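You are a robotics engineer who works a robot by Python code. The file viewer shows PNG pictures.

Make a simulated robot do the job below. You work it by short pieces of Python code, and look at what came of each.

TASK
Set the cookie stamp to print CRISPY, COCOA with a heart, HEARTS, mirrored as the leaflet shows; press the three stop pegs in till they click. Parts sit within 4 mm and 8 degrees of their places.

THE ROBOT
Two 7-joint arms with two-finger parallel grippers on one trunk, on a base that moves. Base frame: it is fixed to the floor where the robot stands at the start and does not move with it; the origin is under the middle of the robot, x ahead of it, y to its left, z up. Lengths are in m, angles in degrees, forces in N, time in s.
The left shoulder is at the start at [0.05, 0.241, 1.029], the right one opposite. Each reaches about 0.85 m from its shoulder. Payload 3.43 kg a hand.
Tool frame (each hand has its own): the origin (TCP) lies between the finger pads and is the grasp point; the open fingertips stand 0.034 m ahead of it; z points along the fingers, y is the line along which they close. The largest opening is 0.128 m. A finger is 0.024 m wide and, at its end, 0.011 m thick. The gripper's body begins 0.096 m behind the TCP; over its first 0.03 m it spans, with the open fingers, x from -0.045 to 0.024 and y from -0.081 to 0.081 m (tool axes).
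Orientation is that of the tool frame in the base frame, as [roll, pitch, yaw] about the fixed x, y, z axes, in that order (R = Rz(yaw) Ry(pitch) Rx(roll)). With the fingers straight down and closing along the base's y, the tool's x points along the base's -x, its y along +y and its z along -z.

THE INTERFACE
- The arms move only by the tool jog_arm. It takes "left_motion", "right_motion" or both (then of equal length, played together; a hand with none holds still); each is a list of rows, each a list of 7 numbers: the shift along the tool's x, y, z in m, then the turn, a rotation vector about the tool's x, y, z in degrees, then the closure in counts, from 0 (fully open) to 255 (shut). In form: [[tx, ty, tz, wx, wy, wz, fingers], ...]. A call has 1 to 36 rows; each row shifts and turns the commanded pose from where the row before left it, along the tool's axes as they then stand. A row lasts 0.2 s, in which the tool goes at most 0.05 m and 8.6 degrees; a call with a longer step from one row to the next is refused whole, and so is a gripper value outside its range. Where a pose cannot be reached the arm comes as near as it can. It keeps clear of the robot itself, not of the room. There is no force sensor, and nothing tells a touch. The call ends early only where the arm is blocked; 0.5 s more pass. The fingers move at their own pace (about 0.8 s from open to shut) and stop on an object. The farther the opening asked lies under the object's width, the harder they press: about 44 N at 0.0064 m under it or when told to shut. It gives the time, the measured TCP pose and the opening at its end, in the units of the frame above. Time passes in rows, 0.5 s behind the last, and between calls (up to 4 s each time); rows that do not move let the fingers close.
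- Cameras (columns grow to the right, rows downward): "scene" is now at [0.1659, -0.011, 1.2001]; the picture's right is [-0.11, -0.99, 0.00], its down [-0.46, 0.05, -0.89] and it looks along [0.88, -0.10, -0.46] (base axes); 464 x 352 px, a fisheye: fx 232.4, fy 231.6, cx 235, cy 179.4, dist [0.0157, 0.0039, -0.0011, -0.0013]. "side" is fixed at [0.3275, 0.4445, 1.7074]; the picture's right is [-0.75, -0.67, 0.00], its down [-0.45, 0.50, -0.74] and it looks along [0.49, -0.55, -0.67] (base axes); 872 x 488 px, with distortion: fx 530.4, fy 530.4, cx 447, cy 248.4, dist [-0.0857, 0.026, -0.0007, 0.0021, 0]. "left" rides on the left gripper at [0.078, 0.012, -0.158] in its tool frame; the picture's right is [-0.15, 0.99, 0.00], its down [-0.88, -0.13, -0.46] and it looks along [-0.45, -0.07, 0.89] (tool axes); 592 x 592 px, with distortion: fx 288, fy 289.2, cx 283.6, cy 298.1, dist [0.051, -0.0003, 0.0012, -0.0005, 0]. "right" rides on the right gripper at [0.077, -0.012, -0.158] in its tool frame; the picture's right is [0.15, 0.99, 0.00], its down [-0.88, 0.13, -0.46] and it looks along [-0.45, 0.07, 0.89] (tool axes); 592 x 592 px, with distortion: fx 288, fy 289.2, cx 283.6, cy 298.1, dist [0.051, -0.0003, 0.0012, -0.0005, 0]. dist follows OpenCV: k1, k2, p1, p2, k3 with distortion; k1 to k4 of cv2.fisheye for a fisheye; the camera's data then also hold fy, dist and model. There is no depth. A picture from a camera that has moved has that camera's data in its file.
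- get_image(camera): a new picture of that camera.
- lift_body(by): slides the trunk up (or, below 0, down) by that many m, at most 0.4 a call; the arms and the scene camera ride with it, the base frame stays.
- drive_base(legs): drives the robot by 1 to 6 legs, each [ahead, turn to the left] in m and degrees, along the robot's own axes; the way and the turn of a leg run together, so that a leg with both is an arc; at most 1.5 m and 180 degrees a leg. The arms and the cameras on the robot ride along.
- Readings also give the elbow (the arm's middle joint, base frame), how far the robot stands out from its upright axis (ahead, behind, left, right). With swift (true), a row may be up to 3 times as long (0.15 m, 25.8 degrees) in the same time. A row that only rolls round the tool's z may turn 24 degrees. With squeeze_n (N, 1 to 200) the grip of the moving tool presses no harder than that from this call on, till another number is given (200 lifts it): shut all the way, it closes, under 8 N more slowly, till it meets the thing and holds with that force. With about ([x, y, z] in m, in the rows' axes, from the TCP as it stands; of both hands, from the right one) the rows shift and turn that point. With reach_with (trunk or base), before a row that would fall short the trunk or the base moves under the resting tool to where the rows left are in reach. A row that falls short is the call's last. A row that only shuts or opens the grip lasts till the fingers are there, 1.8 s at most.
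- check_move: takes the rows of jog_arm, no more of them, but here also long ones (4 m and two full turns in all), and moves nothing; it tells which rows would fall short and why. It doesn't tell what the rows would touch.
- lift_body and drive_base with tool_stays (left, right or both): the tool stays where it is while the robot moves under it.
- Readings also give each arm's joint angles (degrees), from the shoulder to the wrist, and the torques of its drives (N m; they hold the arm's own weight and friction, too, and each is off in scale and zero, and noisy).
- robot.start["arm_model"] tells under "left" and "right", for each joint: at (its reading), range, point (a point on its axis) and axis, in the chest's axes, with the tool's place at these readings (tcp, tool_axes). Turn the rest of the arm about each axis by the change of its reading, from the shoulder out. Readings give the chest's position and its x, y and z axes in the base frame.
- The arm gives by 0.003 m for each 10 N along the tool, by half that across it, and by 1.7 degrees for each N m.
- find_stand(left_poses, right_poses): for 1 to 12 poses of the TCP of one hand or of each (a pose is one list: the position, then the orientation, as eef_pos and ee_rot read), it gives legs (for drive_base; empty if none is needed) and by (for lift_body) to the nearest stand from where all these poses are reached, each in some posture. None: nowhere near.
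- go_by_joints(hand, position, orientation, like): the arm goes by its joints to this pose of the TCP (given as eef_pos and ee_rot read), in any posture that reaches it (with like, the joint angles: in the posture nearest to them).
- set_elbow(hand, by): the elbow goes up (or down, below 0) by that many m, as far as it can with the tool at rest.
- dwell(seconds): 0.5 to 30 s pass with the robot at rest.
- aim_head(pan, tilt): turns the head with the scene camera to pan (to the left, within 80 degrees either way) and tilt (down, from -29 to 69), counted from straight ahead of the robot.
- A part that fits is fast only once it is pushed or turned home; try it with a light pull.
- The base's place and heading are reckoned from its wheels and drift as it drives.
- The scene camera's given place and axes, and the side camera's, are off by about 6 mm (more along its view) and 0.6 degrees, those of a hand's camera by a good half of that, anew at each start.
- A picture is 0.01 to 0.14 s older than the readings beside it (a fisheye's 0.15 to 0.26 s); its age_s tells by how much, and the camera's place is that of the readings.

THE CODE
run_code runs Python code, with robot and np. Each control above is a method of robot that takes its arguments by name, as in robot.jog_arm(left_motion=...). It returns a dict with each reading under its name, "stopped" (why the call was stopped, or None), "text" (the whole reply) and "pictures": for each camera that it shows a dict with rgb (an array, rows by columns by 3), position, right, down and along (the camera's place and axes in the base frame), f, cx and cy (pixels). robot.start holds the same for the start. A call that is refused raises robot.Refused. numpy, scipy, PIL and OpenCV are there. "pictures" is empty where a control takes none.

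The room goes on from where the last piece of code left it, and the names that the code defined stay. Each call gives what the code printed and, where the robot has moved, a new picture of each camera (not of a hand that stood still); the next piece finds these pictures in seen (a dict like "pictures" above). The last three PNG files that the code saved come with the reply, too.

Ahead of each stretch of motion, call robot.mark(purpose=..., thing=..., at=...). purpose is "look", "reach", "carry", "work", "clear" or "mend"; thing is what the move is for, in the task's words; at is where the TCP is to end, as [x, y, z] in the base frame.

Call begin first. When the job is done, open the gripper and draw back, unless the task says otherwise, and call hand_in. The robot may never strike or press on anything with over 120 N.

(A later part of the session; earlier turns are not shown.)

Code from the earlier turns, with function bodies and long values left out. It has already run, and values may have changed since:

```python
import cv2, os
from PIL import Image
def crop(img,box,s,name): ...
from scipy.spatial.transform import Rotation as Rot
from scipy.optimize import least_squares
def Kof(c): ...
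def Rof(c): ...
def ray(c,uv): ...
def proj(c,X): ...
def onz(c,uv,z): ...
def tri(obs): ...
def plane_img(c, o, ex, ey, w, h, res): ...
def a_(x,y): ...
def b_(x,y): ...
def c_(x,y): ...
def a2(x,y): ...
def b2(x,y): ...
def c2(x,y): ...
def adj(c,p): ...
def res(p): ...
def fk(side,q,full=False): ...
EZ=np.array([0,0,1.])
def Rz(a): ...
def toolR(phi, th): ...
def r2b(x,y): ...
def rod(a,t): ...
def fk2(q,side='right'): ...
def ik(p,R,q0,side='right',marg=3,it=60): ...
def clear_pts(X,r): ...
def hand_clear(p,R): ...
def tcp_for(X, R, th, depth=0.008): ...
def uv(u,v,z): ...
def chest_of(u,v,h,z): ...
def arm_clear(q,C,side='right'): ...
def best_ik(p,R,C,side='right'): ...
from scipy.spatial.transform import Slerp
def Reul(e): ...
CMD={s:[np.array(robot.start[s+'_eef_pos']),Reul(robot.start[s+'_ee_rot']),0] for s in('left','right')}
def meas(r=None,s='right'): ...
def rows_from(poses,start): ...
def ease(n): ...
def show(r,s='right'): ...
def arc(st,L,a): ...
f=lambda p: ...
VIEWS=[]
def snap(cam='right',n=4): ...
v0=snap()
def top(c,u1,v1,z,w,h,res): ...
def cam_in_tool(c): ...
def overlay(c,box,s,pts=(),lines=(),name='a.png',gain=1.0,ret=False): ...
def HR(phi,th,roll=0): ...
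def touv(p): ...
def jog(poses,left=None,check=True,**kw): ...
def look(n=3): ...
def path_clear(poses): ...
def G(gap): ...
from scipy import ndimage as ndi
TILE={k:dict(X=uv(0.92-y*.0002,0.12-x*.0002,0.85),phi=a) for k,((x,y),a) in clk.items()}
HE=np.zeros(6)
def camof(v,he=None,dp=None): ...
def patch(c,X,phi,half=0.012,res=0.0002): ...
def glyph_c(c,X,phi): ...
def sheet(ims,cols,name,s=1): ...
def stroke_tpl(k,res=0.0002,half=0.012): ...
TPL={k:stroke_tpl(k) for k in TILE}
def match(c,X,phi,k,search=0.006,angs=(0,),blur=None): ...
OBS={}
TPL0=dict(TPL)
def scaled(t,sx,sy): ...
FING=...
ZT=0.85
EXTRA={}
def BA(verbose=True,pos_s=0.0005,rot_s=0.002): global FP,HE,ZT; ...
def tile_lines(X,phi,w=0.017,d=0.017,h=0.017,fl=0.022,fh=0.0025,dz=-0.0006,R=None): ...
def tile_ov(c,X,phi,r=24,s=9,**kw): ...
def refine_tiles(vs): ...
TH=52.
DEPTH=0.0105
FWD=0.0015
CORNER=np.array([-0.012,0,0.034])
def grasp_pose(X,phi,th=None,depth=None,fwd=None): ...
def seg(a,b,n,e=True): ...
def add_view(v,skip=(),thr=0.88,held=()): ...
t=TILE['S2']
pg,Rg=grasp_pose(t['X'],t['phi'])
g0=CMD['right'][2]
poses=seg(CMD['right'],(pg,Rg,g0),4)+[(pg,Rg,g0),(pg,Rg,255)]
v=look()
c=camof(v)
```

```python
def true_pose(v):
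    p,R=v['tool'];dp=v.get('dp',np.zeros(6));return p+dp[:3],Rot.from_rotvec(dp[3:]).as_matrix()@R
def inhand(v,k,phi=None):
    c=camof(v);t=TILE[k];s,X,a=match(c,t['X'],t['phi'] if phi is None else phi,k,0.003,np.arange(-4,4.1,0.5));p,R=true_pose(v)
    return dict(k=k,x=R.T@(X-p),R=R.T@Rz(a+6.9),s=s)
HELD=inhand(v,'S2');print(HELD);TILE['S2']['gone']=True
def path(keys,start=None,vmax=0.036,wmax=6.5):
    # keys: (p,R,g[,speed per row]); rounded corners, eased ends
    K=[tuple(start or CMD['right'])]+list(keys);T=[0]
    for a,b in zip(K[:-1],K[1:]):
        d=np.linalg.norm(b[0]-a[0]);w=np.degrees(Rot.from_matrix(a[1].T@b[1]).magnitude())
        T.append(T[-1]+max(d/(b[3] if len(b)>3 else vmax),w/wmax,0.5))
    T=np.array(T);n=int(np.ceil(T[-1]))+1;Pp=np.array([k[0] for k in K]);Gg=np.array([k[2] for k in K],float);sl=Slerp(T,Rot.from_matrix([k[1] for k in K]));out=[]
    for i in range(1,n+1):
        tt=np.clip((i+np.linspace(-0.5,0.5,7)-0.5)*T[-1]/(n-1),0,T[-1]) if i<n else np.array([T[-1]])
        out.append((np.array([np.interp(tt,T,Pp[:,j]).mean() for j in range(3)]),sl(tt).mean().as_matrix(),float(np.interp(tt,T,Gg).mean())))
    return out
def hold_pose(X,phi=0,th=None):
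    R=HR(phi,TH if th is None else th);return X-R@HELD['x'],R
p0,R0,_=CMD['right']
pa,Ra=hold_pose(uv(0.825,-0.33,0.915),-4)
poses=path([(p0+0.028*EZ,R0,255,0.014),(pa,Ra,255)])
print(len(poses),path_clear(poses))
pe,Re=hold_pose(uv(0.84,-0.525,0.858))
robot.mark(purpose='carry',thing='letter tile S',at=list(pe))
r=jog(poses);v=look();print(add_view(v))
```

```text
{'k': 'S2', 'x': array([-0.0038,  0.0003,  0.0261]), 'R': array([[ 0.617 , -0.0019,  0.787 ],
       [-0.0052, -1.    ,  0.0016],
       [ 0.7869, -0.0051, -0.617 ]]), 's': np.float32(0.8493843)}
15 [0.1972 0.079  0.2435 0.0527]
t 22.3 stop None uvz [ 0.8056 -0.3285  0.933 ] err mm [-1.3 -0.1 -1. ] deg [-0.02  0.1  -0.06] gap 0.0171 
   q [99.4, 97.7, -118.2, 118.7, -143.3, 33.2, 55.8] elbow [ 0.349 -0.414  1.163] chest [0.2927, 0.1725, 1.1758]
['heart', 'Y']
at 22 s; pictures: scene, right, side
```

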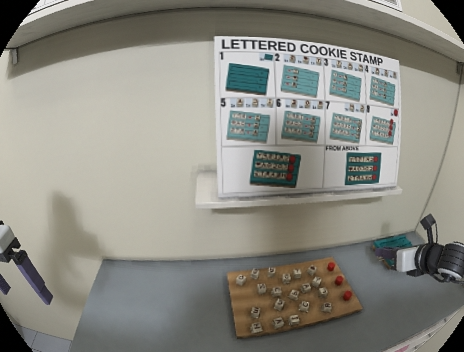

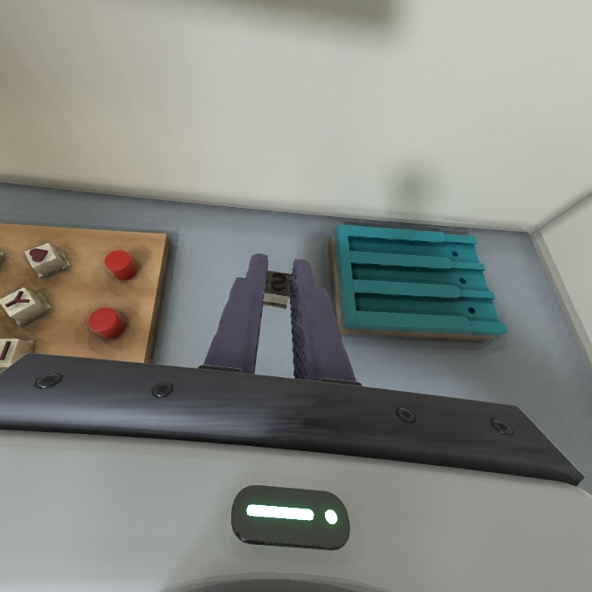

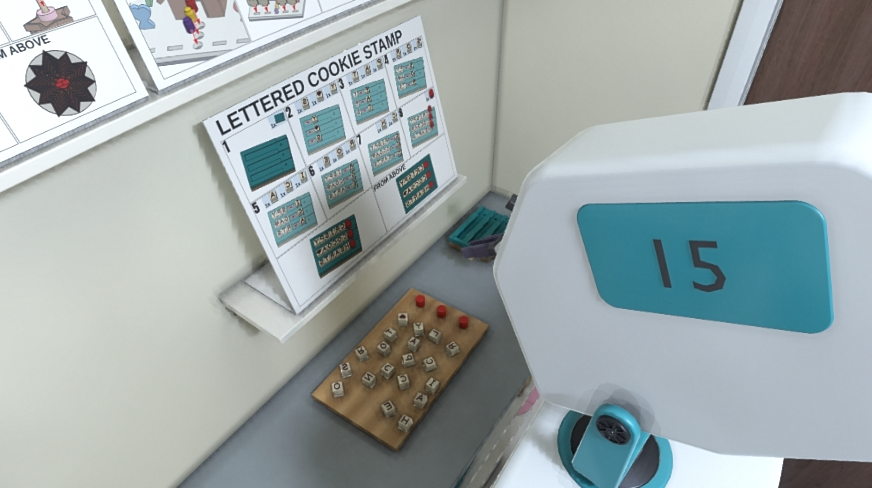

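```python
BA(False)
v5=v;c=camof(v)
overlay(c,(320,210,520,350),9,name='a.png',gain=1.3)
Image.fromarray(np.clip(top(c,0.95,-0.37,0.85,0.2,0.15,0.000125)*1.3,0,255).astype(np.uint8)).save('b.png')
s1=snap('scene',6);crop(s1['rgb'],(205,30,410,205),8,'c.png')
def held_now(v,angs=np.arange(-4,4.1,1.0)):
    p,R=true_pose(v);c=camof(v);X=p+R@HELD['x'];Rt=R@HELD['R'];phi=np.degrees(np.arctan2(Rt[1,0],Rt[0,0]))-6.9
    s,X2,a=match(c,X,phi,HELD['k'],0.003,angs);return s,R.T@(X2-p),X2,a
print(held_now(v),HELD['x'])
```

```text
HE mm [-0.82  3.04  0.66] deg [-0.36  0.11  0.27] +- [0.61 0.38 1.03] finger [-0.26  1.18 -0.23] ZT 0.8539 +- 0.0010 cost 11.5 n 239
(np.float32(0.8583284), array([-0.0039,  0.0002,  0.0259]), array([ 0.8573, -0.2286,  0.914 ]), np.float64(-4.686432113573513)) [-0.0038  0.0003  0.0261]
at 22 s; pictures: a.png, b.png, c.png
```

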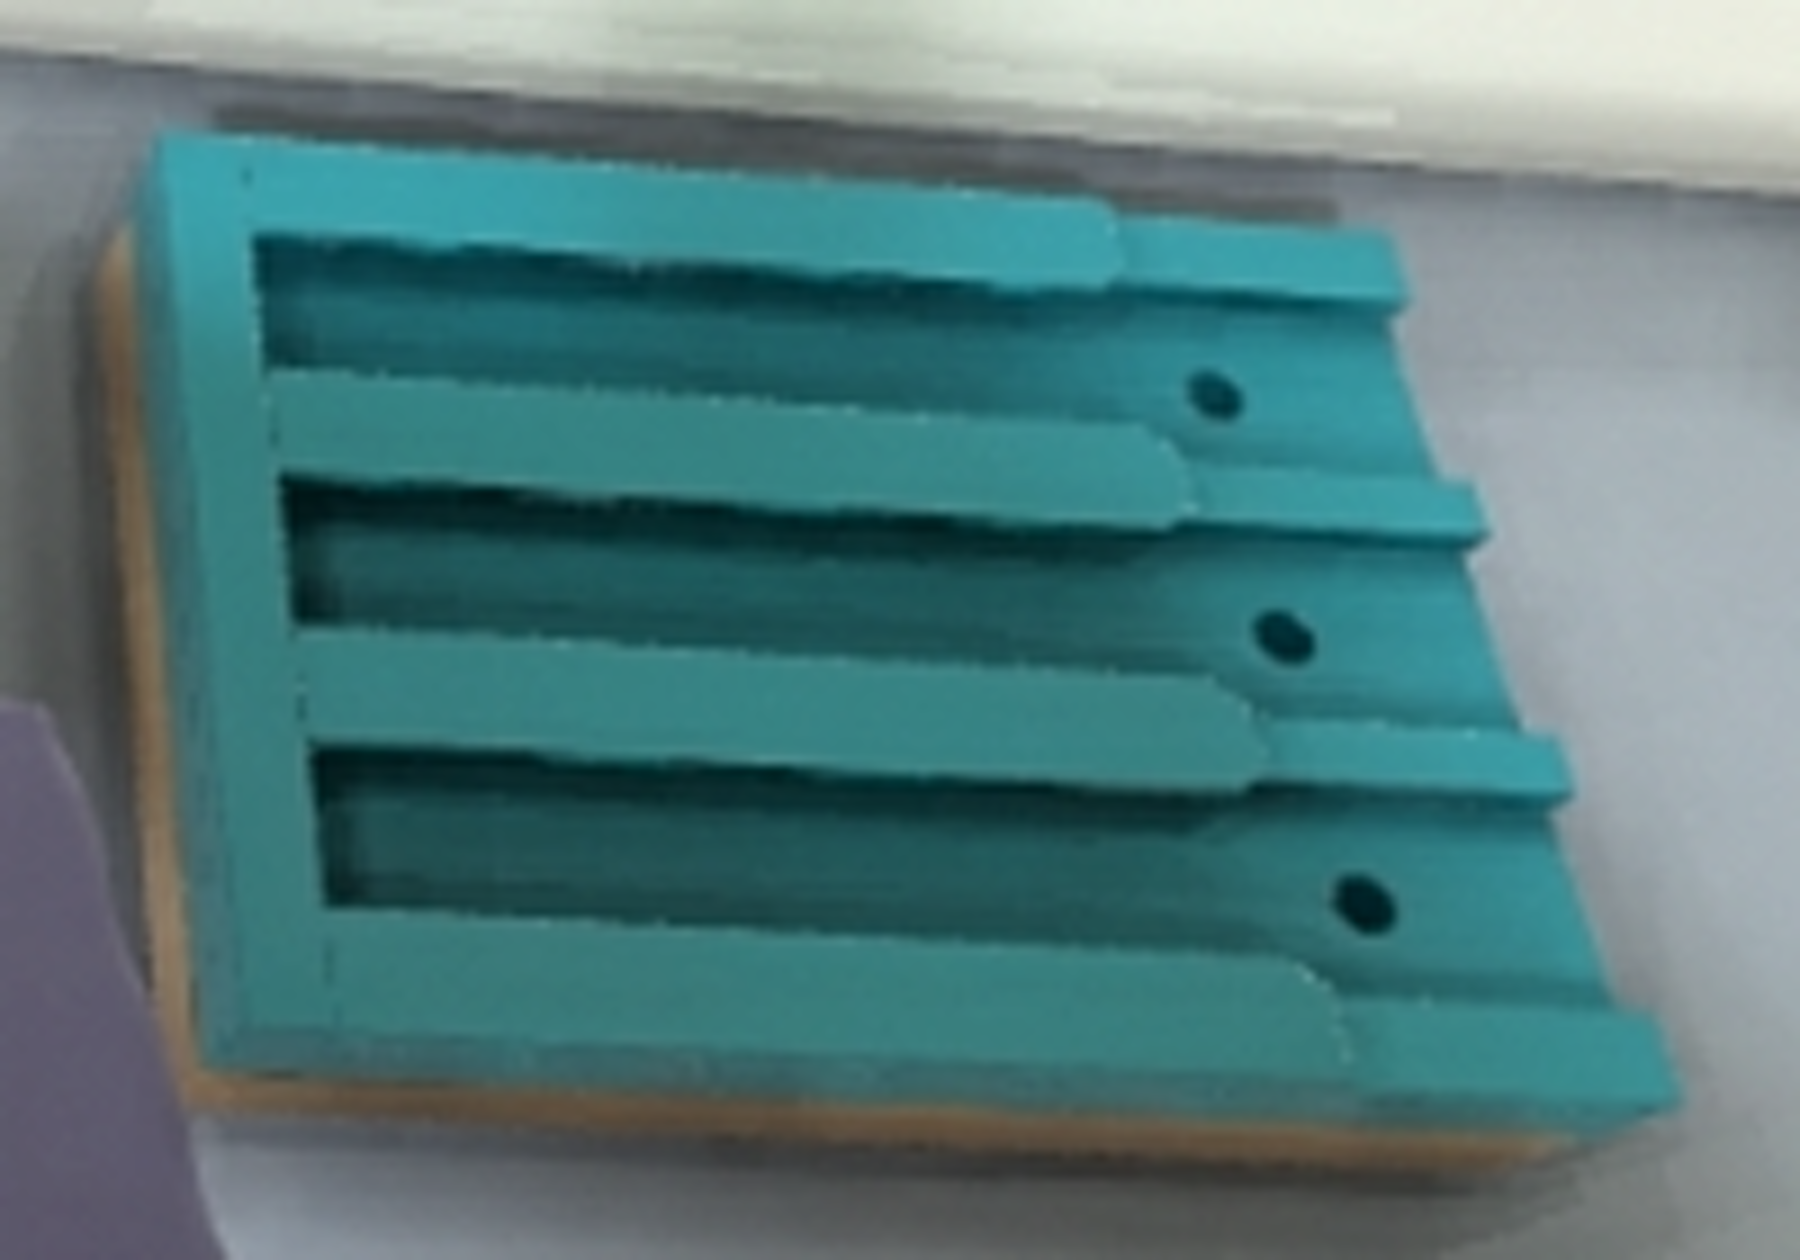

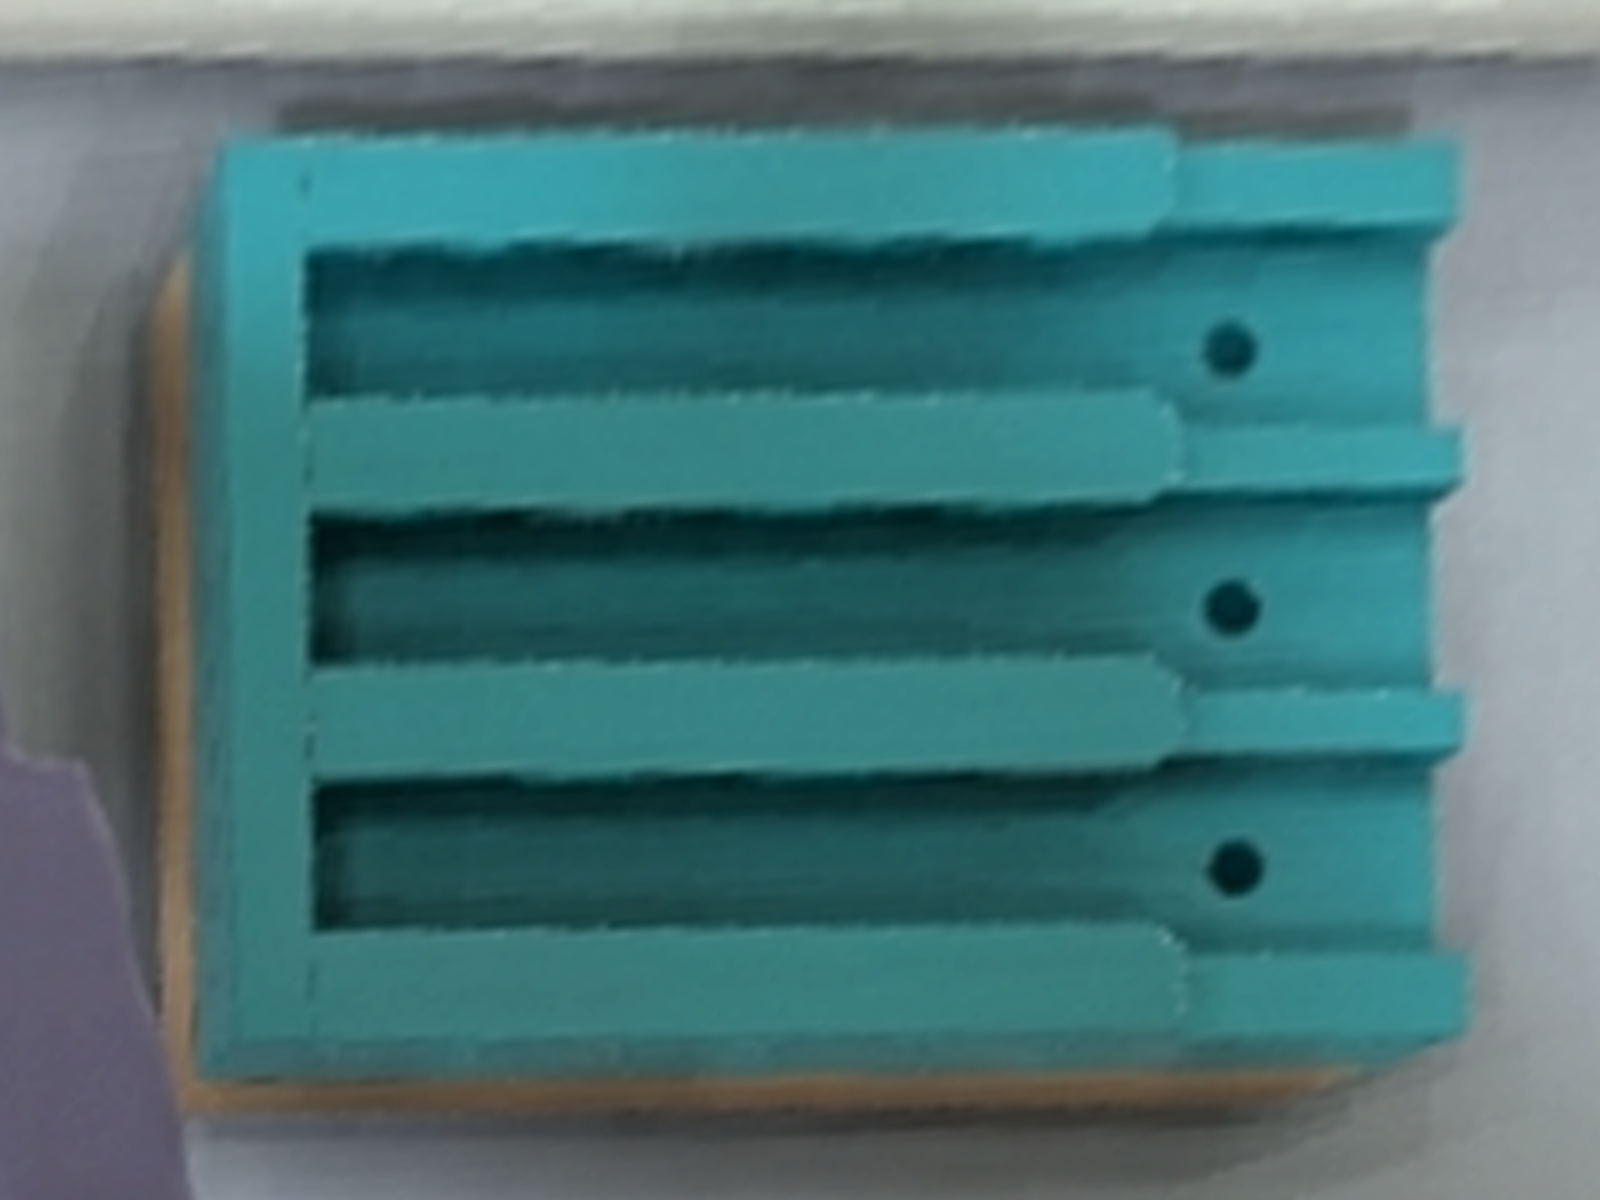

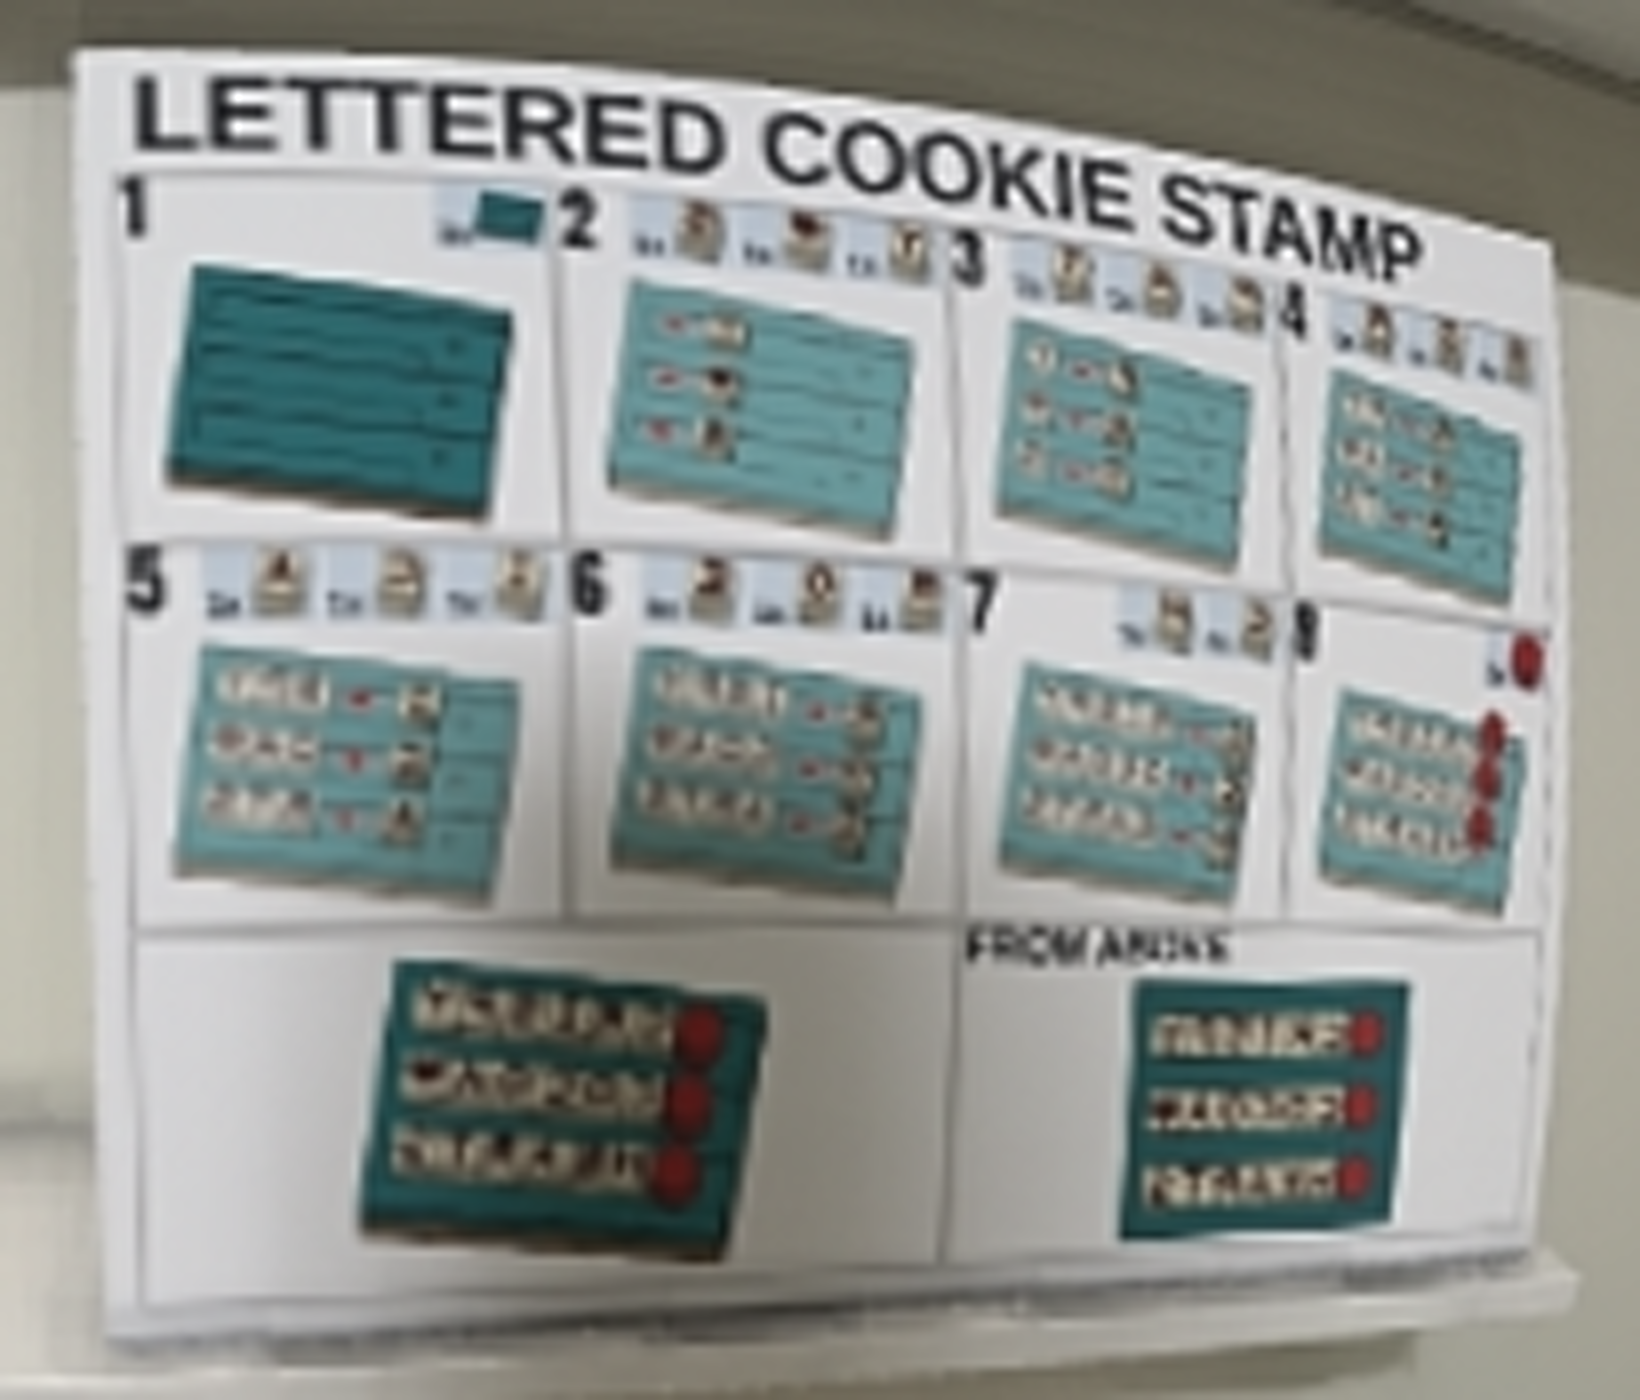

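```python
ph,Rh=hold_pose(uv(0.843,-0.535,0.888),0.6)
poses=path([(ph,Rh,255)]);print(len(poses),path_clear(poses))
r=jog(poses);v6=v=look();c=camof(v)
Image.fromarray(np.clip(top(c,0.95,-0.37,0.85,0.2,0.15,0.000125)*1.3,0,255).astype(np.uint8)).save('b.png')
print(held_now(v))
```

```text
7 [0.1982 0.0792 0.0307 0.0797]
t 24.1 stop None uvz [ 0.8243 -0.5365  0.9058] err mm [-0.4 -1.7 -1.2] deg [ 0.02 -0.3   0.06] gap 0.0171 
   q [92.4, 89.8, -117.8, 68.1, -32.1, 24.7, -60.0] elbow [ 0.392 -0.41   1.17 ] chest [0.2928, 0.1725, 1.1758]
(np.float32(0.8244692), array([-0.004 ,  0.0002,  0.0258]), array([ 0.9004, -0.4315,  0.8867]), np.float64(1.8747419474463518))
at 24 s; pictures: scene, right, side, b.png
```

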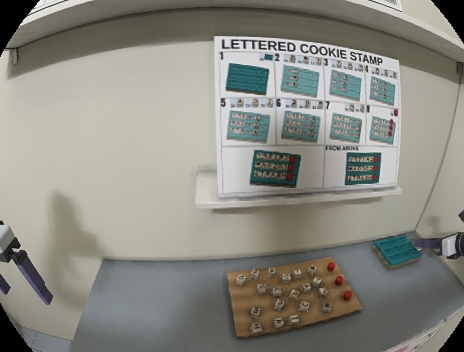

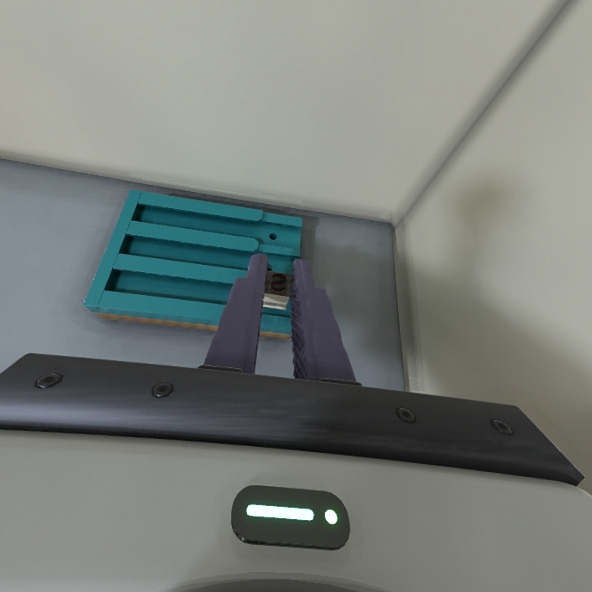

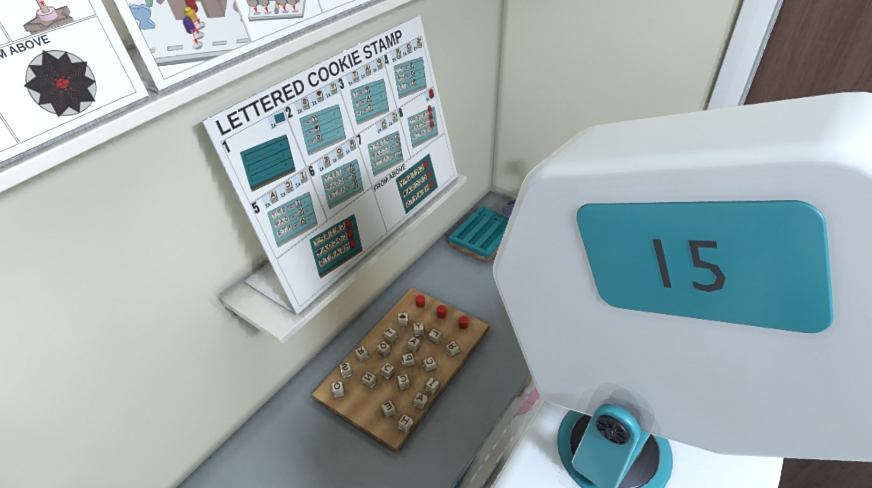

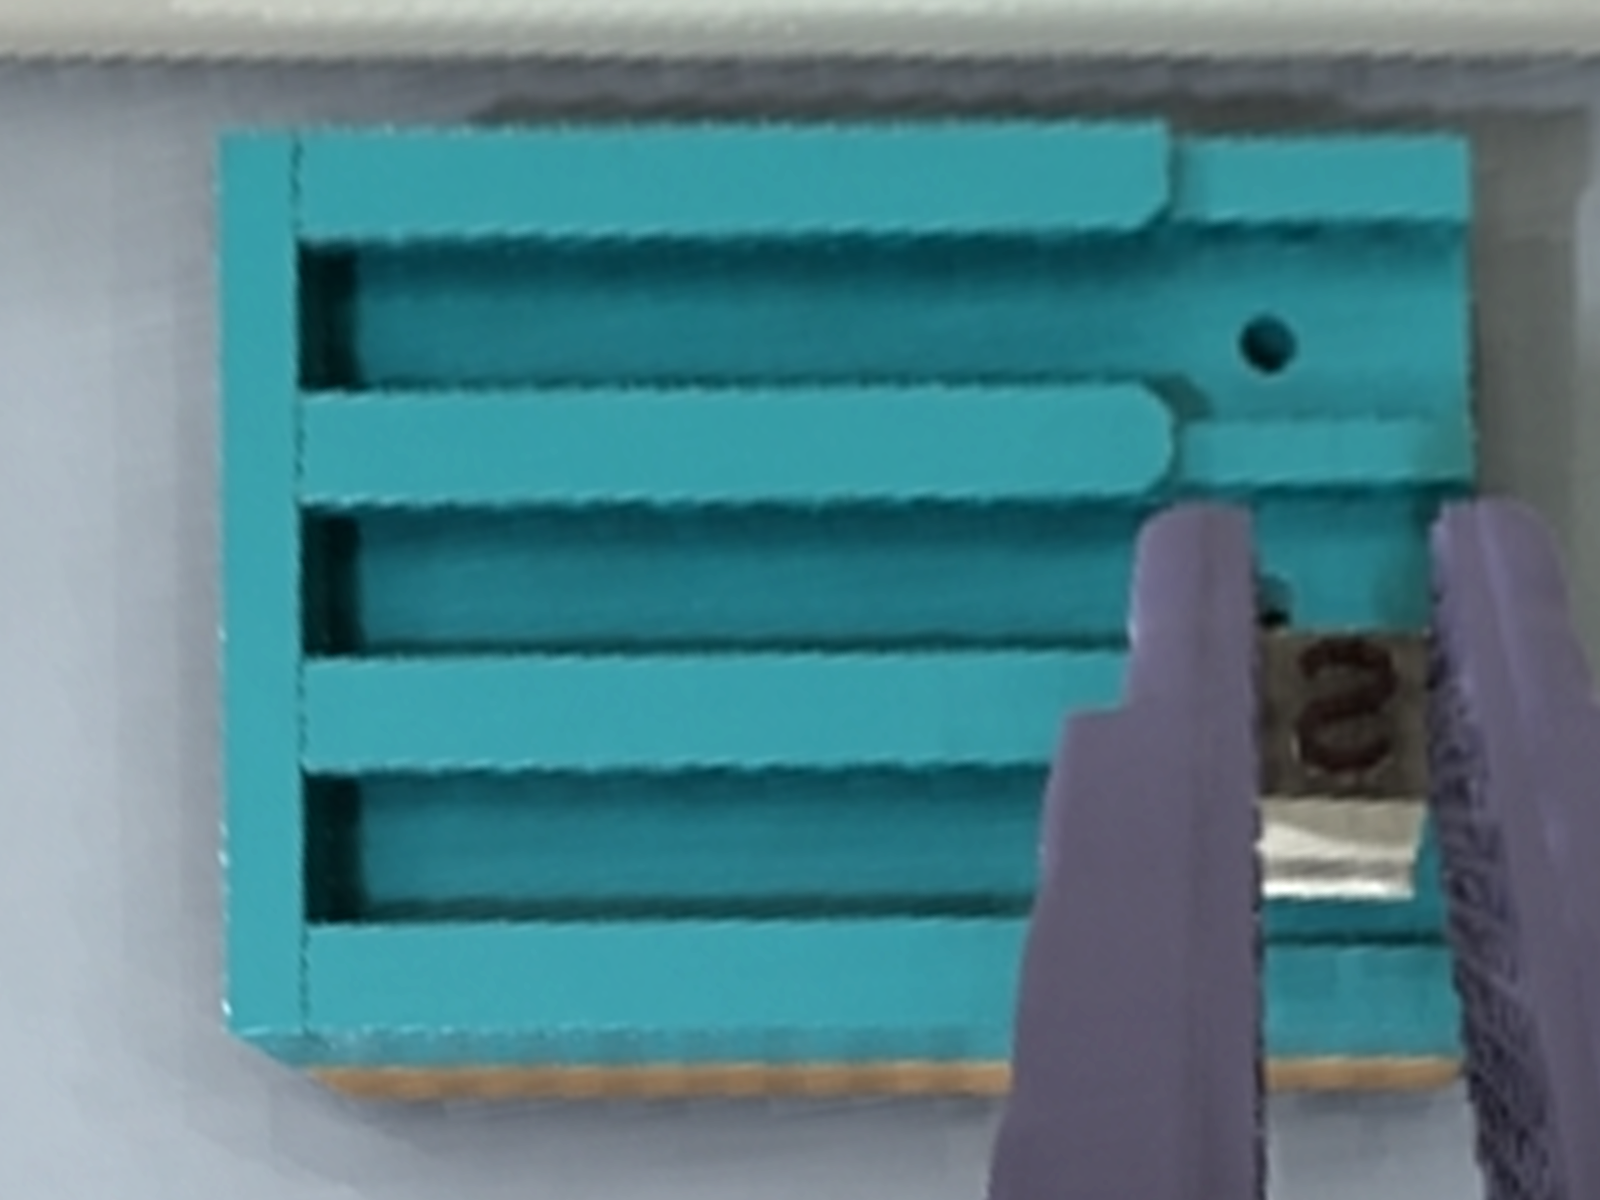

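```python
print('corner',touv(tri([(camof(v5),(530.5,233)),(camof(v6),(393,222))])[0]))
# stamp model: a along the row (to the right), b across (to the wall), z from the lip tops
SN=['u','v','yaw','z','p','w','df','ah','rh','B','A0','A1','wb','dl','AL']
SP=dict(u=0.8765,v=-0.408,yaw=np.radians(0.7),z=0.8495,p=0.0331,w=0.019,df=0.0065,ah=0.118,rh=0.0035,B=0.0565,A0=0.01,A1=0.145,wb=0.025,dl=0.0025,AL=0.108)
def sframe(S):
    R=Rz(6.9+np.degrees(S['yaw']));return uv(S['u'],S['v'],S['z']),np.array([-R[:,1],R[:,0],EZ])
def S2W(abz,S=None):
    o,M=sframe(S or SP);return o+np.array(abz)@M
def W2S(X,S=None):
    o,M=sframe(S or SP);return (np.array(X)-o)@M.T
def samples(S):
    Q=[]  # (a,b,z, na,nb, kind): normal points from bright teal to the other side
    for r in(-1,0,1):
        for a in np.arange(0.004,0.101,0.008): Q.append((a,r*S['p']-S['w']/2,0,0,1,0))
        for b in(-0.005,0,0.005): Q.append((0,r*S['p']+b,0,1,0,0))
        for t in np.radians(np.arange(0,360,45)): Q.append((S['ah']+S['rh']*np.cos(t),r*S['p']+S['rh']*np.sin(t),-S['df'],-np.cos(t),-np.sin(t),2))
        for a in(0.122,0.130,0.138): Q.append((a,r*S['p']-S['wb']/2,-S['dl'],0,1,0))
        for b in(-0.002,0.004): Q.append((S['A1'],r*S['p']+b,-S['df'],1,0,1))
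    for a in np.arange(-0.005,0.104,0.009): Q.append((a,S['B'],0,0,1,1))
    for a in(0.118,0.128,0.138): Q.append((a,S['B'],-S['dl'],0,1,1))
    for b in np.arange(-0.05,0.051,0.0125): Q.append((-S['A0'],b,0,-1,0,3))
    for b in(0.047,0.052): Q.append((S['A1'],b,-S['dl'],1,0,4))
    return np.array(Q)
def samp(c,X):
    u=proj(c,X.reshape(-1,3)).astype(np.float32).reshape(X.shape[0],-1,2)
    return cv2.remap(c['rgb'].astype(np.float32),u[...,0],u[...,1],cv2.INTER_CUBIC).reshape(X.shape),u
def stamp_edges(c,rng_=0.002):
    Q=samples(SP);o,M=sframe(SP);cs=W2S(c['position']);out=[];s=np.arange(-rng_-0.001,rng_+0.00101,0.0001)
    for j,(a,b,z,na,nb,kind) in enumerate(Q):
        if kind==3 and cs[0]<0.01: continue
        if kind==4 and cs[0]>0.14: continue
        X=S2W([a,b,z]);n=np.array([na,nb,0])@M;tg=np.cross(EZ,n)
        tt=np.linspace(-1,1,5)*(0.0006 if kind==2 else 0.002)
        im,u=samp(c,X+s[:,None,None]*n+tt[None,:,None]*tg)
        if u.min()<5 or u[...,0].max()>586 or u[...,1].max()>350+0.09*(u[...,0].mean()-20): continue
        pr=im.mean(1);teal=(pr[:,1]-pr[:,0])/(pr[:,1]+8)
        if teal[:8].min()<0.4: continue
        if kind in(0,2):
            if ((im[...,1]-im[...,0])/(im[...,1]+8)).min()<0.3: continue
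            sig=pr[:,1]
        else:
            if abs(teal[-3:].mean())>0.22 or (pr[-3:,2]-pr[-3:,1]).mean()>0.22*pr[-3:,1].mean(): continue
            sig=pr[:,1]-pr[:,0]
        gr=-ndi.gaussian_filter1d(sig,3,order=1);m=10+np.argmax(gr[10:-10])
        if m in(10,len(s)-11) or gr[m]<0.35: continue
        d=0.5*(gr[m-1]-gr[m+1])/(gr[m-1]-2*gr[m]+gr[m+1])
        out.append((j,proj(c,X+(s[m]+d*0.0001)*n)[0]))
    return np.array([j for j,_ in out]),np.array([u for _,u in out])
def stamp_res(c,S,E,Q=None):
    Q=(samples(S) if Q is None else Q)[E[0]];o,M=sframe(S)
    d=ray(c,E[1])@M.T;cs=(c['position']-o)@M.T;t=(Q[:,2]-cs[2])/d[:,2];Y=cs+d*t[:,None]
    return ((Y[:,:2]-Q[:,:2])*Q[:,3:5]).sum(1)
SOBS={}
def vidx(v): return [j for j,w in enumerate(VIEWS) if w is v][0]
def BA2(verbose=True,pos_s=0.0006,rot_s=0.0015):
    global HE,ZT,FP,SP
    ks=sorted({k for i,k in OBS});vi=sorted({i for i,k in OBS}|set(SOBS));nv=len(vi);ns=len(SN)
    L0=np.array([(TILE[k].get('X0',TILE[k]['X']) if k in TILE else EXTRA[k]) for k in ks]);ist=np.array([k in TILE for k in ks])
    byv={i:([ks.index(k) for (j,k) in OBS if j==i],np.array([u for (j,k),u in OBS.items() if j==i])) for i in vi}
    ident=dict(VIEWS[0],tool=(np.zeros(3),np.eye(3)),dp=None);S0=np.array([SP[n] for n in SN])
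    def unpack(p): return p[:6],p[6:9],p[9],dict(zip(SN,p[10:10+ns])),p[10+ns:10+ns+6*nv].reshape(-1,6),p[10+ns+6*nv:].reshape(-1,3)
    def res(p):
        he,fp,zt,S,dps,L=unpack(p);r=[];Q=samples(S)
        for i,dp in zip(vi,dps):
            c=camof(VIEWS[i],he,dp);idx,U=byv[i]
            if idx: r.append(((proj(c,L[idx])-U)/0.15).ravel())
            if i in SOBS: r.append(stamp_res(c,S,SOBS[i],Q)/0.0003)
        Xf=np.array([[x+fp[0],s*(g/2+fp[1]),0.034+fp[2]] for (x,s,g),u in FING])
        r.append(((proj(camof(ident,he),Xf)-np.array([u for _,u in FING]))/0.5).ravel())
        r+=[he[:3]/0.004,he[3:]/0.008,(fp-[0,0.001,0])/np.array([0.0004,0.001,0.0008]),(dps/np.r_[[pos_s]*3,[rot_s]*3]).ravel(),(L[ist,2]-zt)/0.0002,(p[10:10+ns]-S0)/0.02]
        return np.concatenate(r)
    p0=np.r_[HE,FP,ZT,S0,np.concatenate([VIEWS[i].get('dp',np.zeros(6)) for i in vi]),L0.ravel()]
    s=least_squares(res,p0,loss='soft_l1',f_scale=1.5,x_scale=0.001,max_nfev=12)
    HE,FP,ZT,SP,dps,L=unpack(s.x)
    for i,dp in zip(vi,dps): VIEWS[i]['dp']=dp.copy()
    for k,X in zip(ks,L):
        if k in TILE: TILE[k]['X0' if 'X0' in TILE[k] else 'X']=X.copy()
        else: EXTRA[k]=X.copy()
    print('HE',(HE[:3]*1000).round(2),np.degrees(HE[3:]).round(2),'finger',(FP*1000).round(2),'ZT %.4f'%ZT,'cost',round(s.cost,1));print({n:round(float(np.degrees(x) if n=='yaw' else x*1000),2) for n,x in SP.items()})
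    if verbose:
        for i,dp in zip(vi,dps): print(i,(touv(dp[:3])*1000).round(2),np.degrees(dp[3:]).round(2),(len(SOBS[i][0]),(np.median(np.abs(stamp_res(camof(VIEWS[i]),SP,SOBS[i])))*1000).round(2)) if i in SOBS else '')
for it in range(2):
    for w in(v0,v5,v6): SOBS[vidx(w)]=stamp_edges(camof(w),0.0025 if it==0 else 0.0012)
    BA2(it==1)
def stamp_lines(S=None):
    S=S or SP;L=[]
    for r in(-1,0,1):
        b=r*S['p'];L.append([(0.103,b-S['w']/2,0),(0,b-S['w']/2,0),(0,b+S['w']/2,0),(0.103,b+S['w']/2,0)])
        t=np.linspace(0,2*np.pi,20);L.append(np.c_[S['ah']+S['rh']*np.cos(t),b+S['rh']*np.sin(t),0*t-S['df']])
        for s in(-1,1): L.append([(S['AL'],b+s*S['wb']/2,-S['dl']),(S['A1'],b+s*S['wb']/2,-S['dl']),(S['A1'],b+s*S['wb']/2,-S['df']),(S['A1'],b,-S['df'])])
        L.append([(0,b-S['w']/2,-S['df']),(0,b+S['w']/2,-S['df'])])
    L.append([(S['AL'],S['B'],0),(-S['A0'],S['B'],0),(-S['A0'],-S['B'],0),(S['AL'],-S['B'],0)])
    return [S2W(l,S) for l in L]
overlay(camof(v5),(320,210,520,350),8,lines=stamp_lines(),name='a.png',gain=1.3)
overlay(camof(v6),(75,180,325,350),7,lines=stamp_lines(),name='b.png',gain=1.3)
```

```text
corner [ 0.9676 -0.6569  0.8226]
HE [-0.89  2.98  0.65] [-0.35  0.11  0.19] finger [-0.28  1.18 -0.25] ZT 0.8537 cost 51.3
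{'u': 876.35, 'v': -408.09, 'yaw': 0.66, 'z': 851.18, 'p': 33.08, 'w': 19.55, 'df': 6.46, 'ah': 121.19, 'rh': 1.97, 'B': 55.86, 'A0': 9.68, 'A1': 145.98, 'wb': 25.63, 'dl': 2.58, 'AL': 108.0}
HE [-0.87  3.02  0.63] [-0.34  0.11  0.2 ] finger [-0.27  1.19 -0.25] ZT 0.8537 cost 42.3
{'u': 875.95, 'v': -408.05, 'yaw': 0.67, 'z': 851.38, 'p': 33.05, 'w': 18.96, 'df': 6.43, 'ah': 120.49, 'rh': 3.32, 'B': 56.08, 'A0': 9.69, 'A1': 145.9, 'wb': 25.16, 'dl': 2.5, 'AL': 108.0}
0 [-0.09 -0.14 -0.12] [-0.04  0.01 -0.07] (31, np.float64(0.16))
1 [-0.09 -0.37  0.83] [-0.04 -0.02  0.05] 
2 [0.5  1.2  0.26] [ 0.03  0.01 -0.  ] 
3 [-0.13 -0.31  0.05] [-0.03  0.    0.01] 
4 [-0.29 -0.07 -0.63] [-0.04 -0.01  0.04] 
5 [ 0.49 -0.05 -0.24] [-0.02  0.   -0.06] (89, np.float64(0.1))
6 [-0.28  0.21 -0.04] [ 0.03 -0.01  0.01] (88, np.float64(0.05))
at 24 s; pictures: a.png, b.png
```

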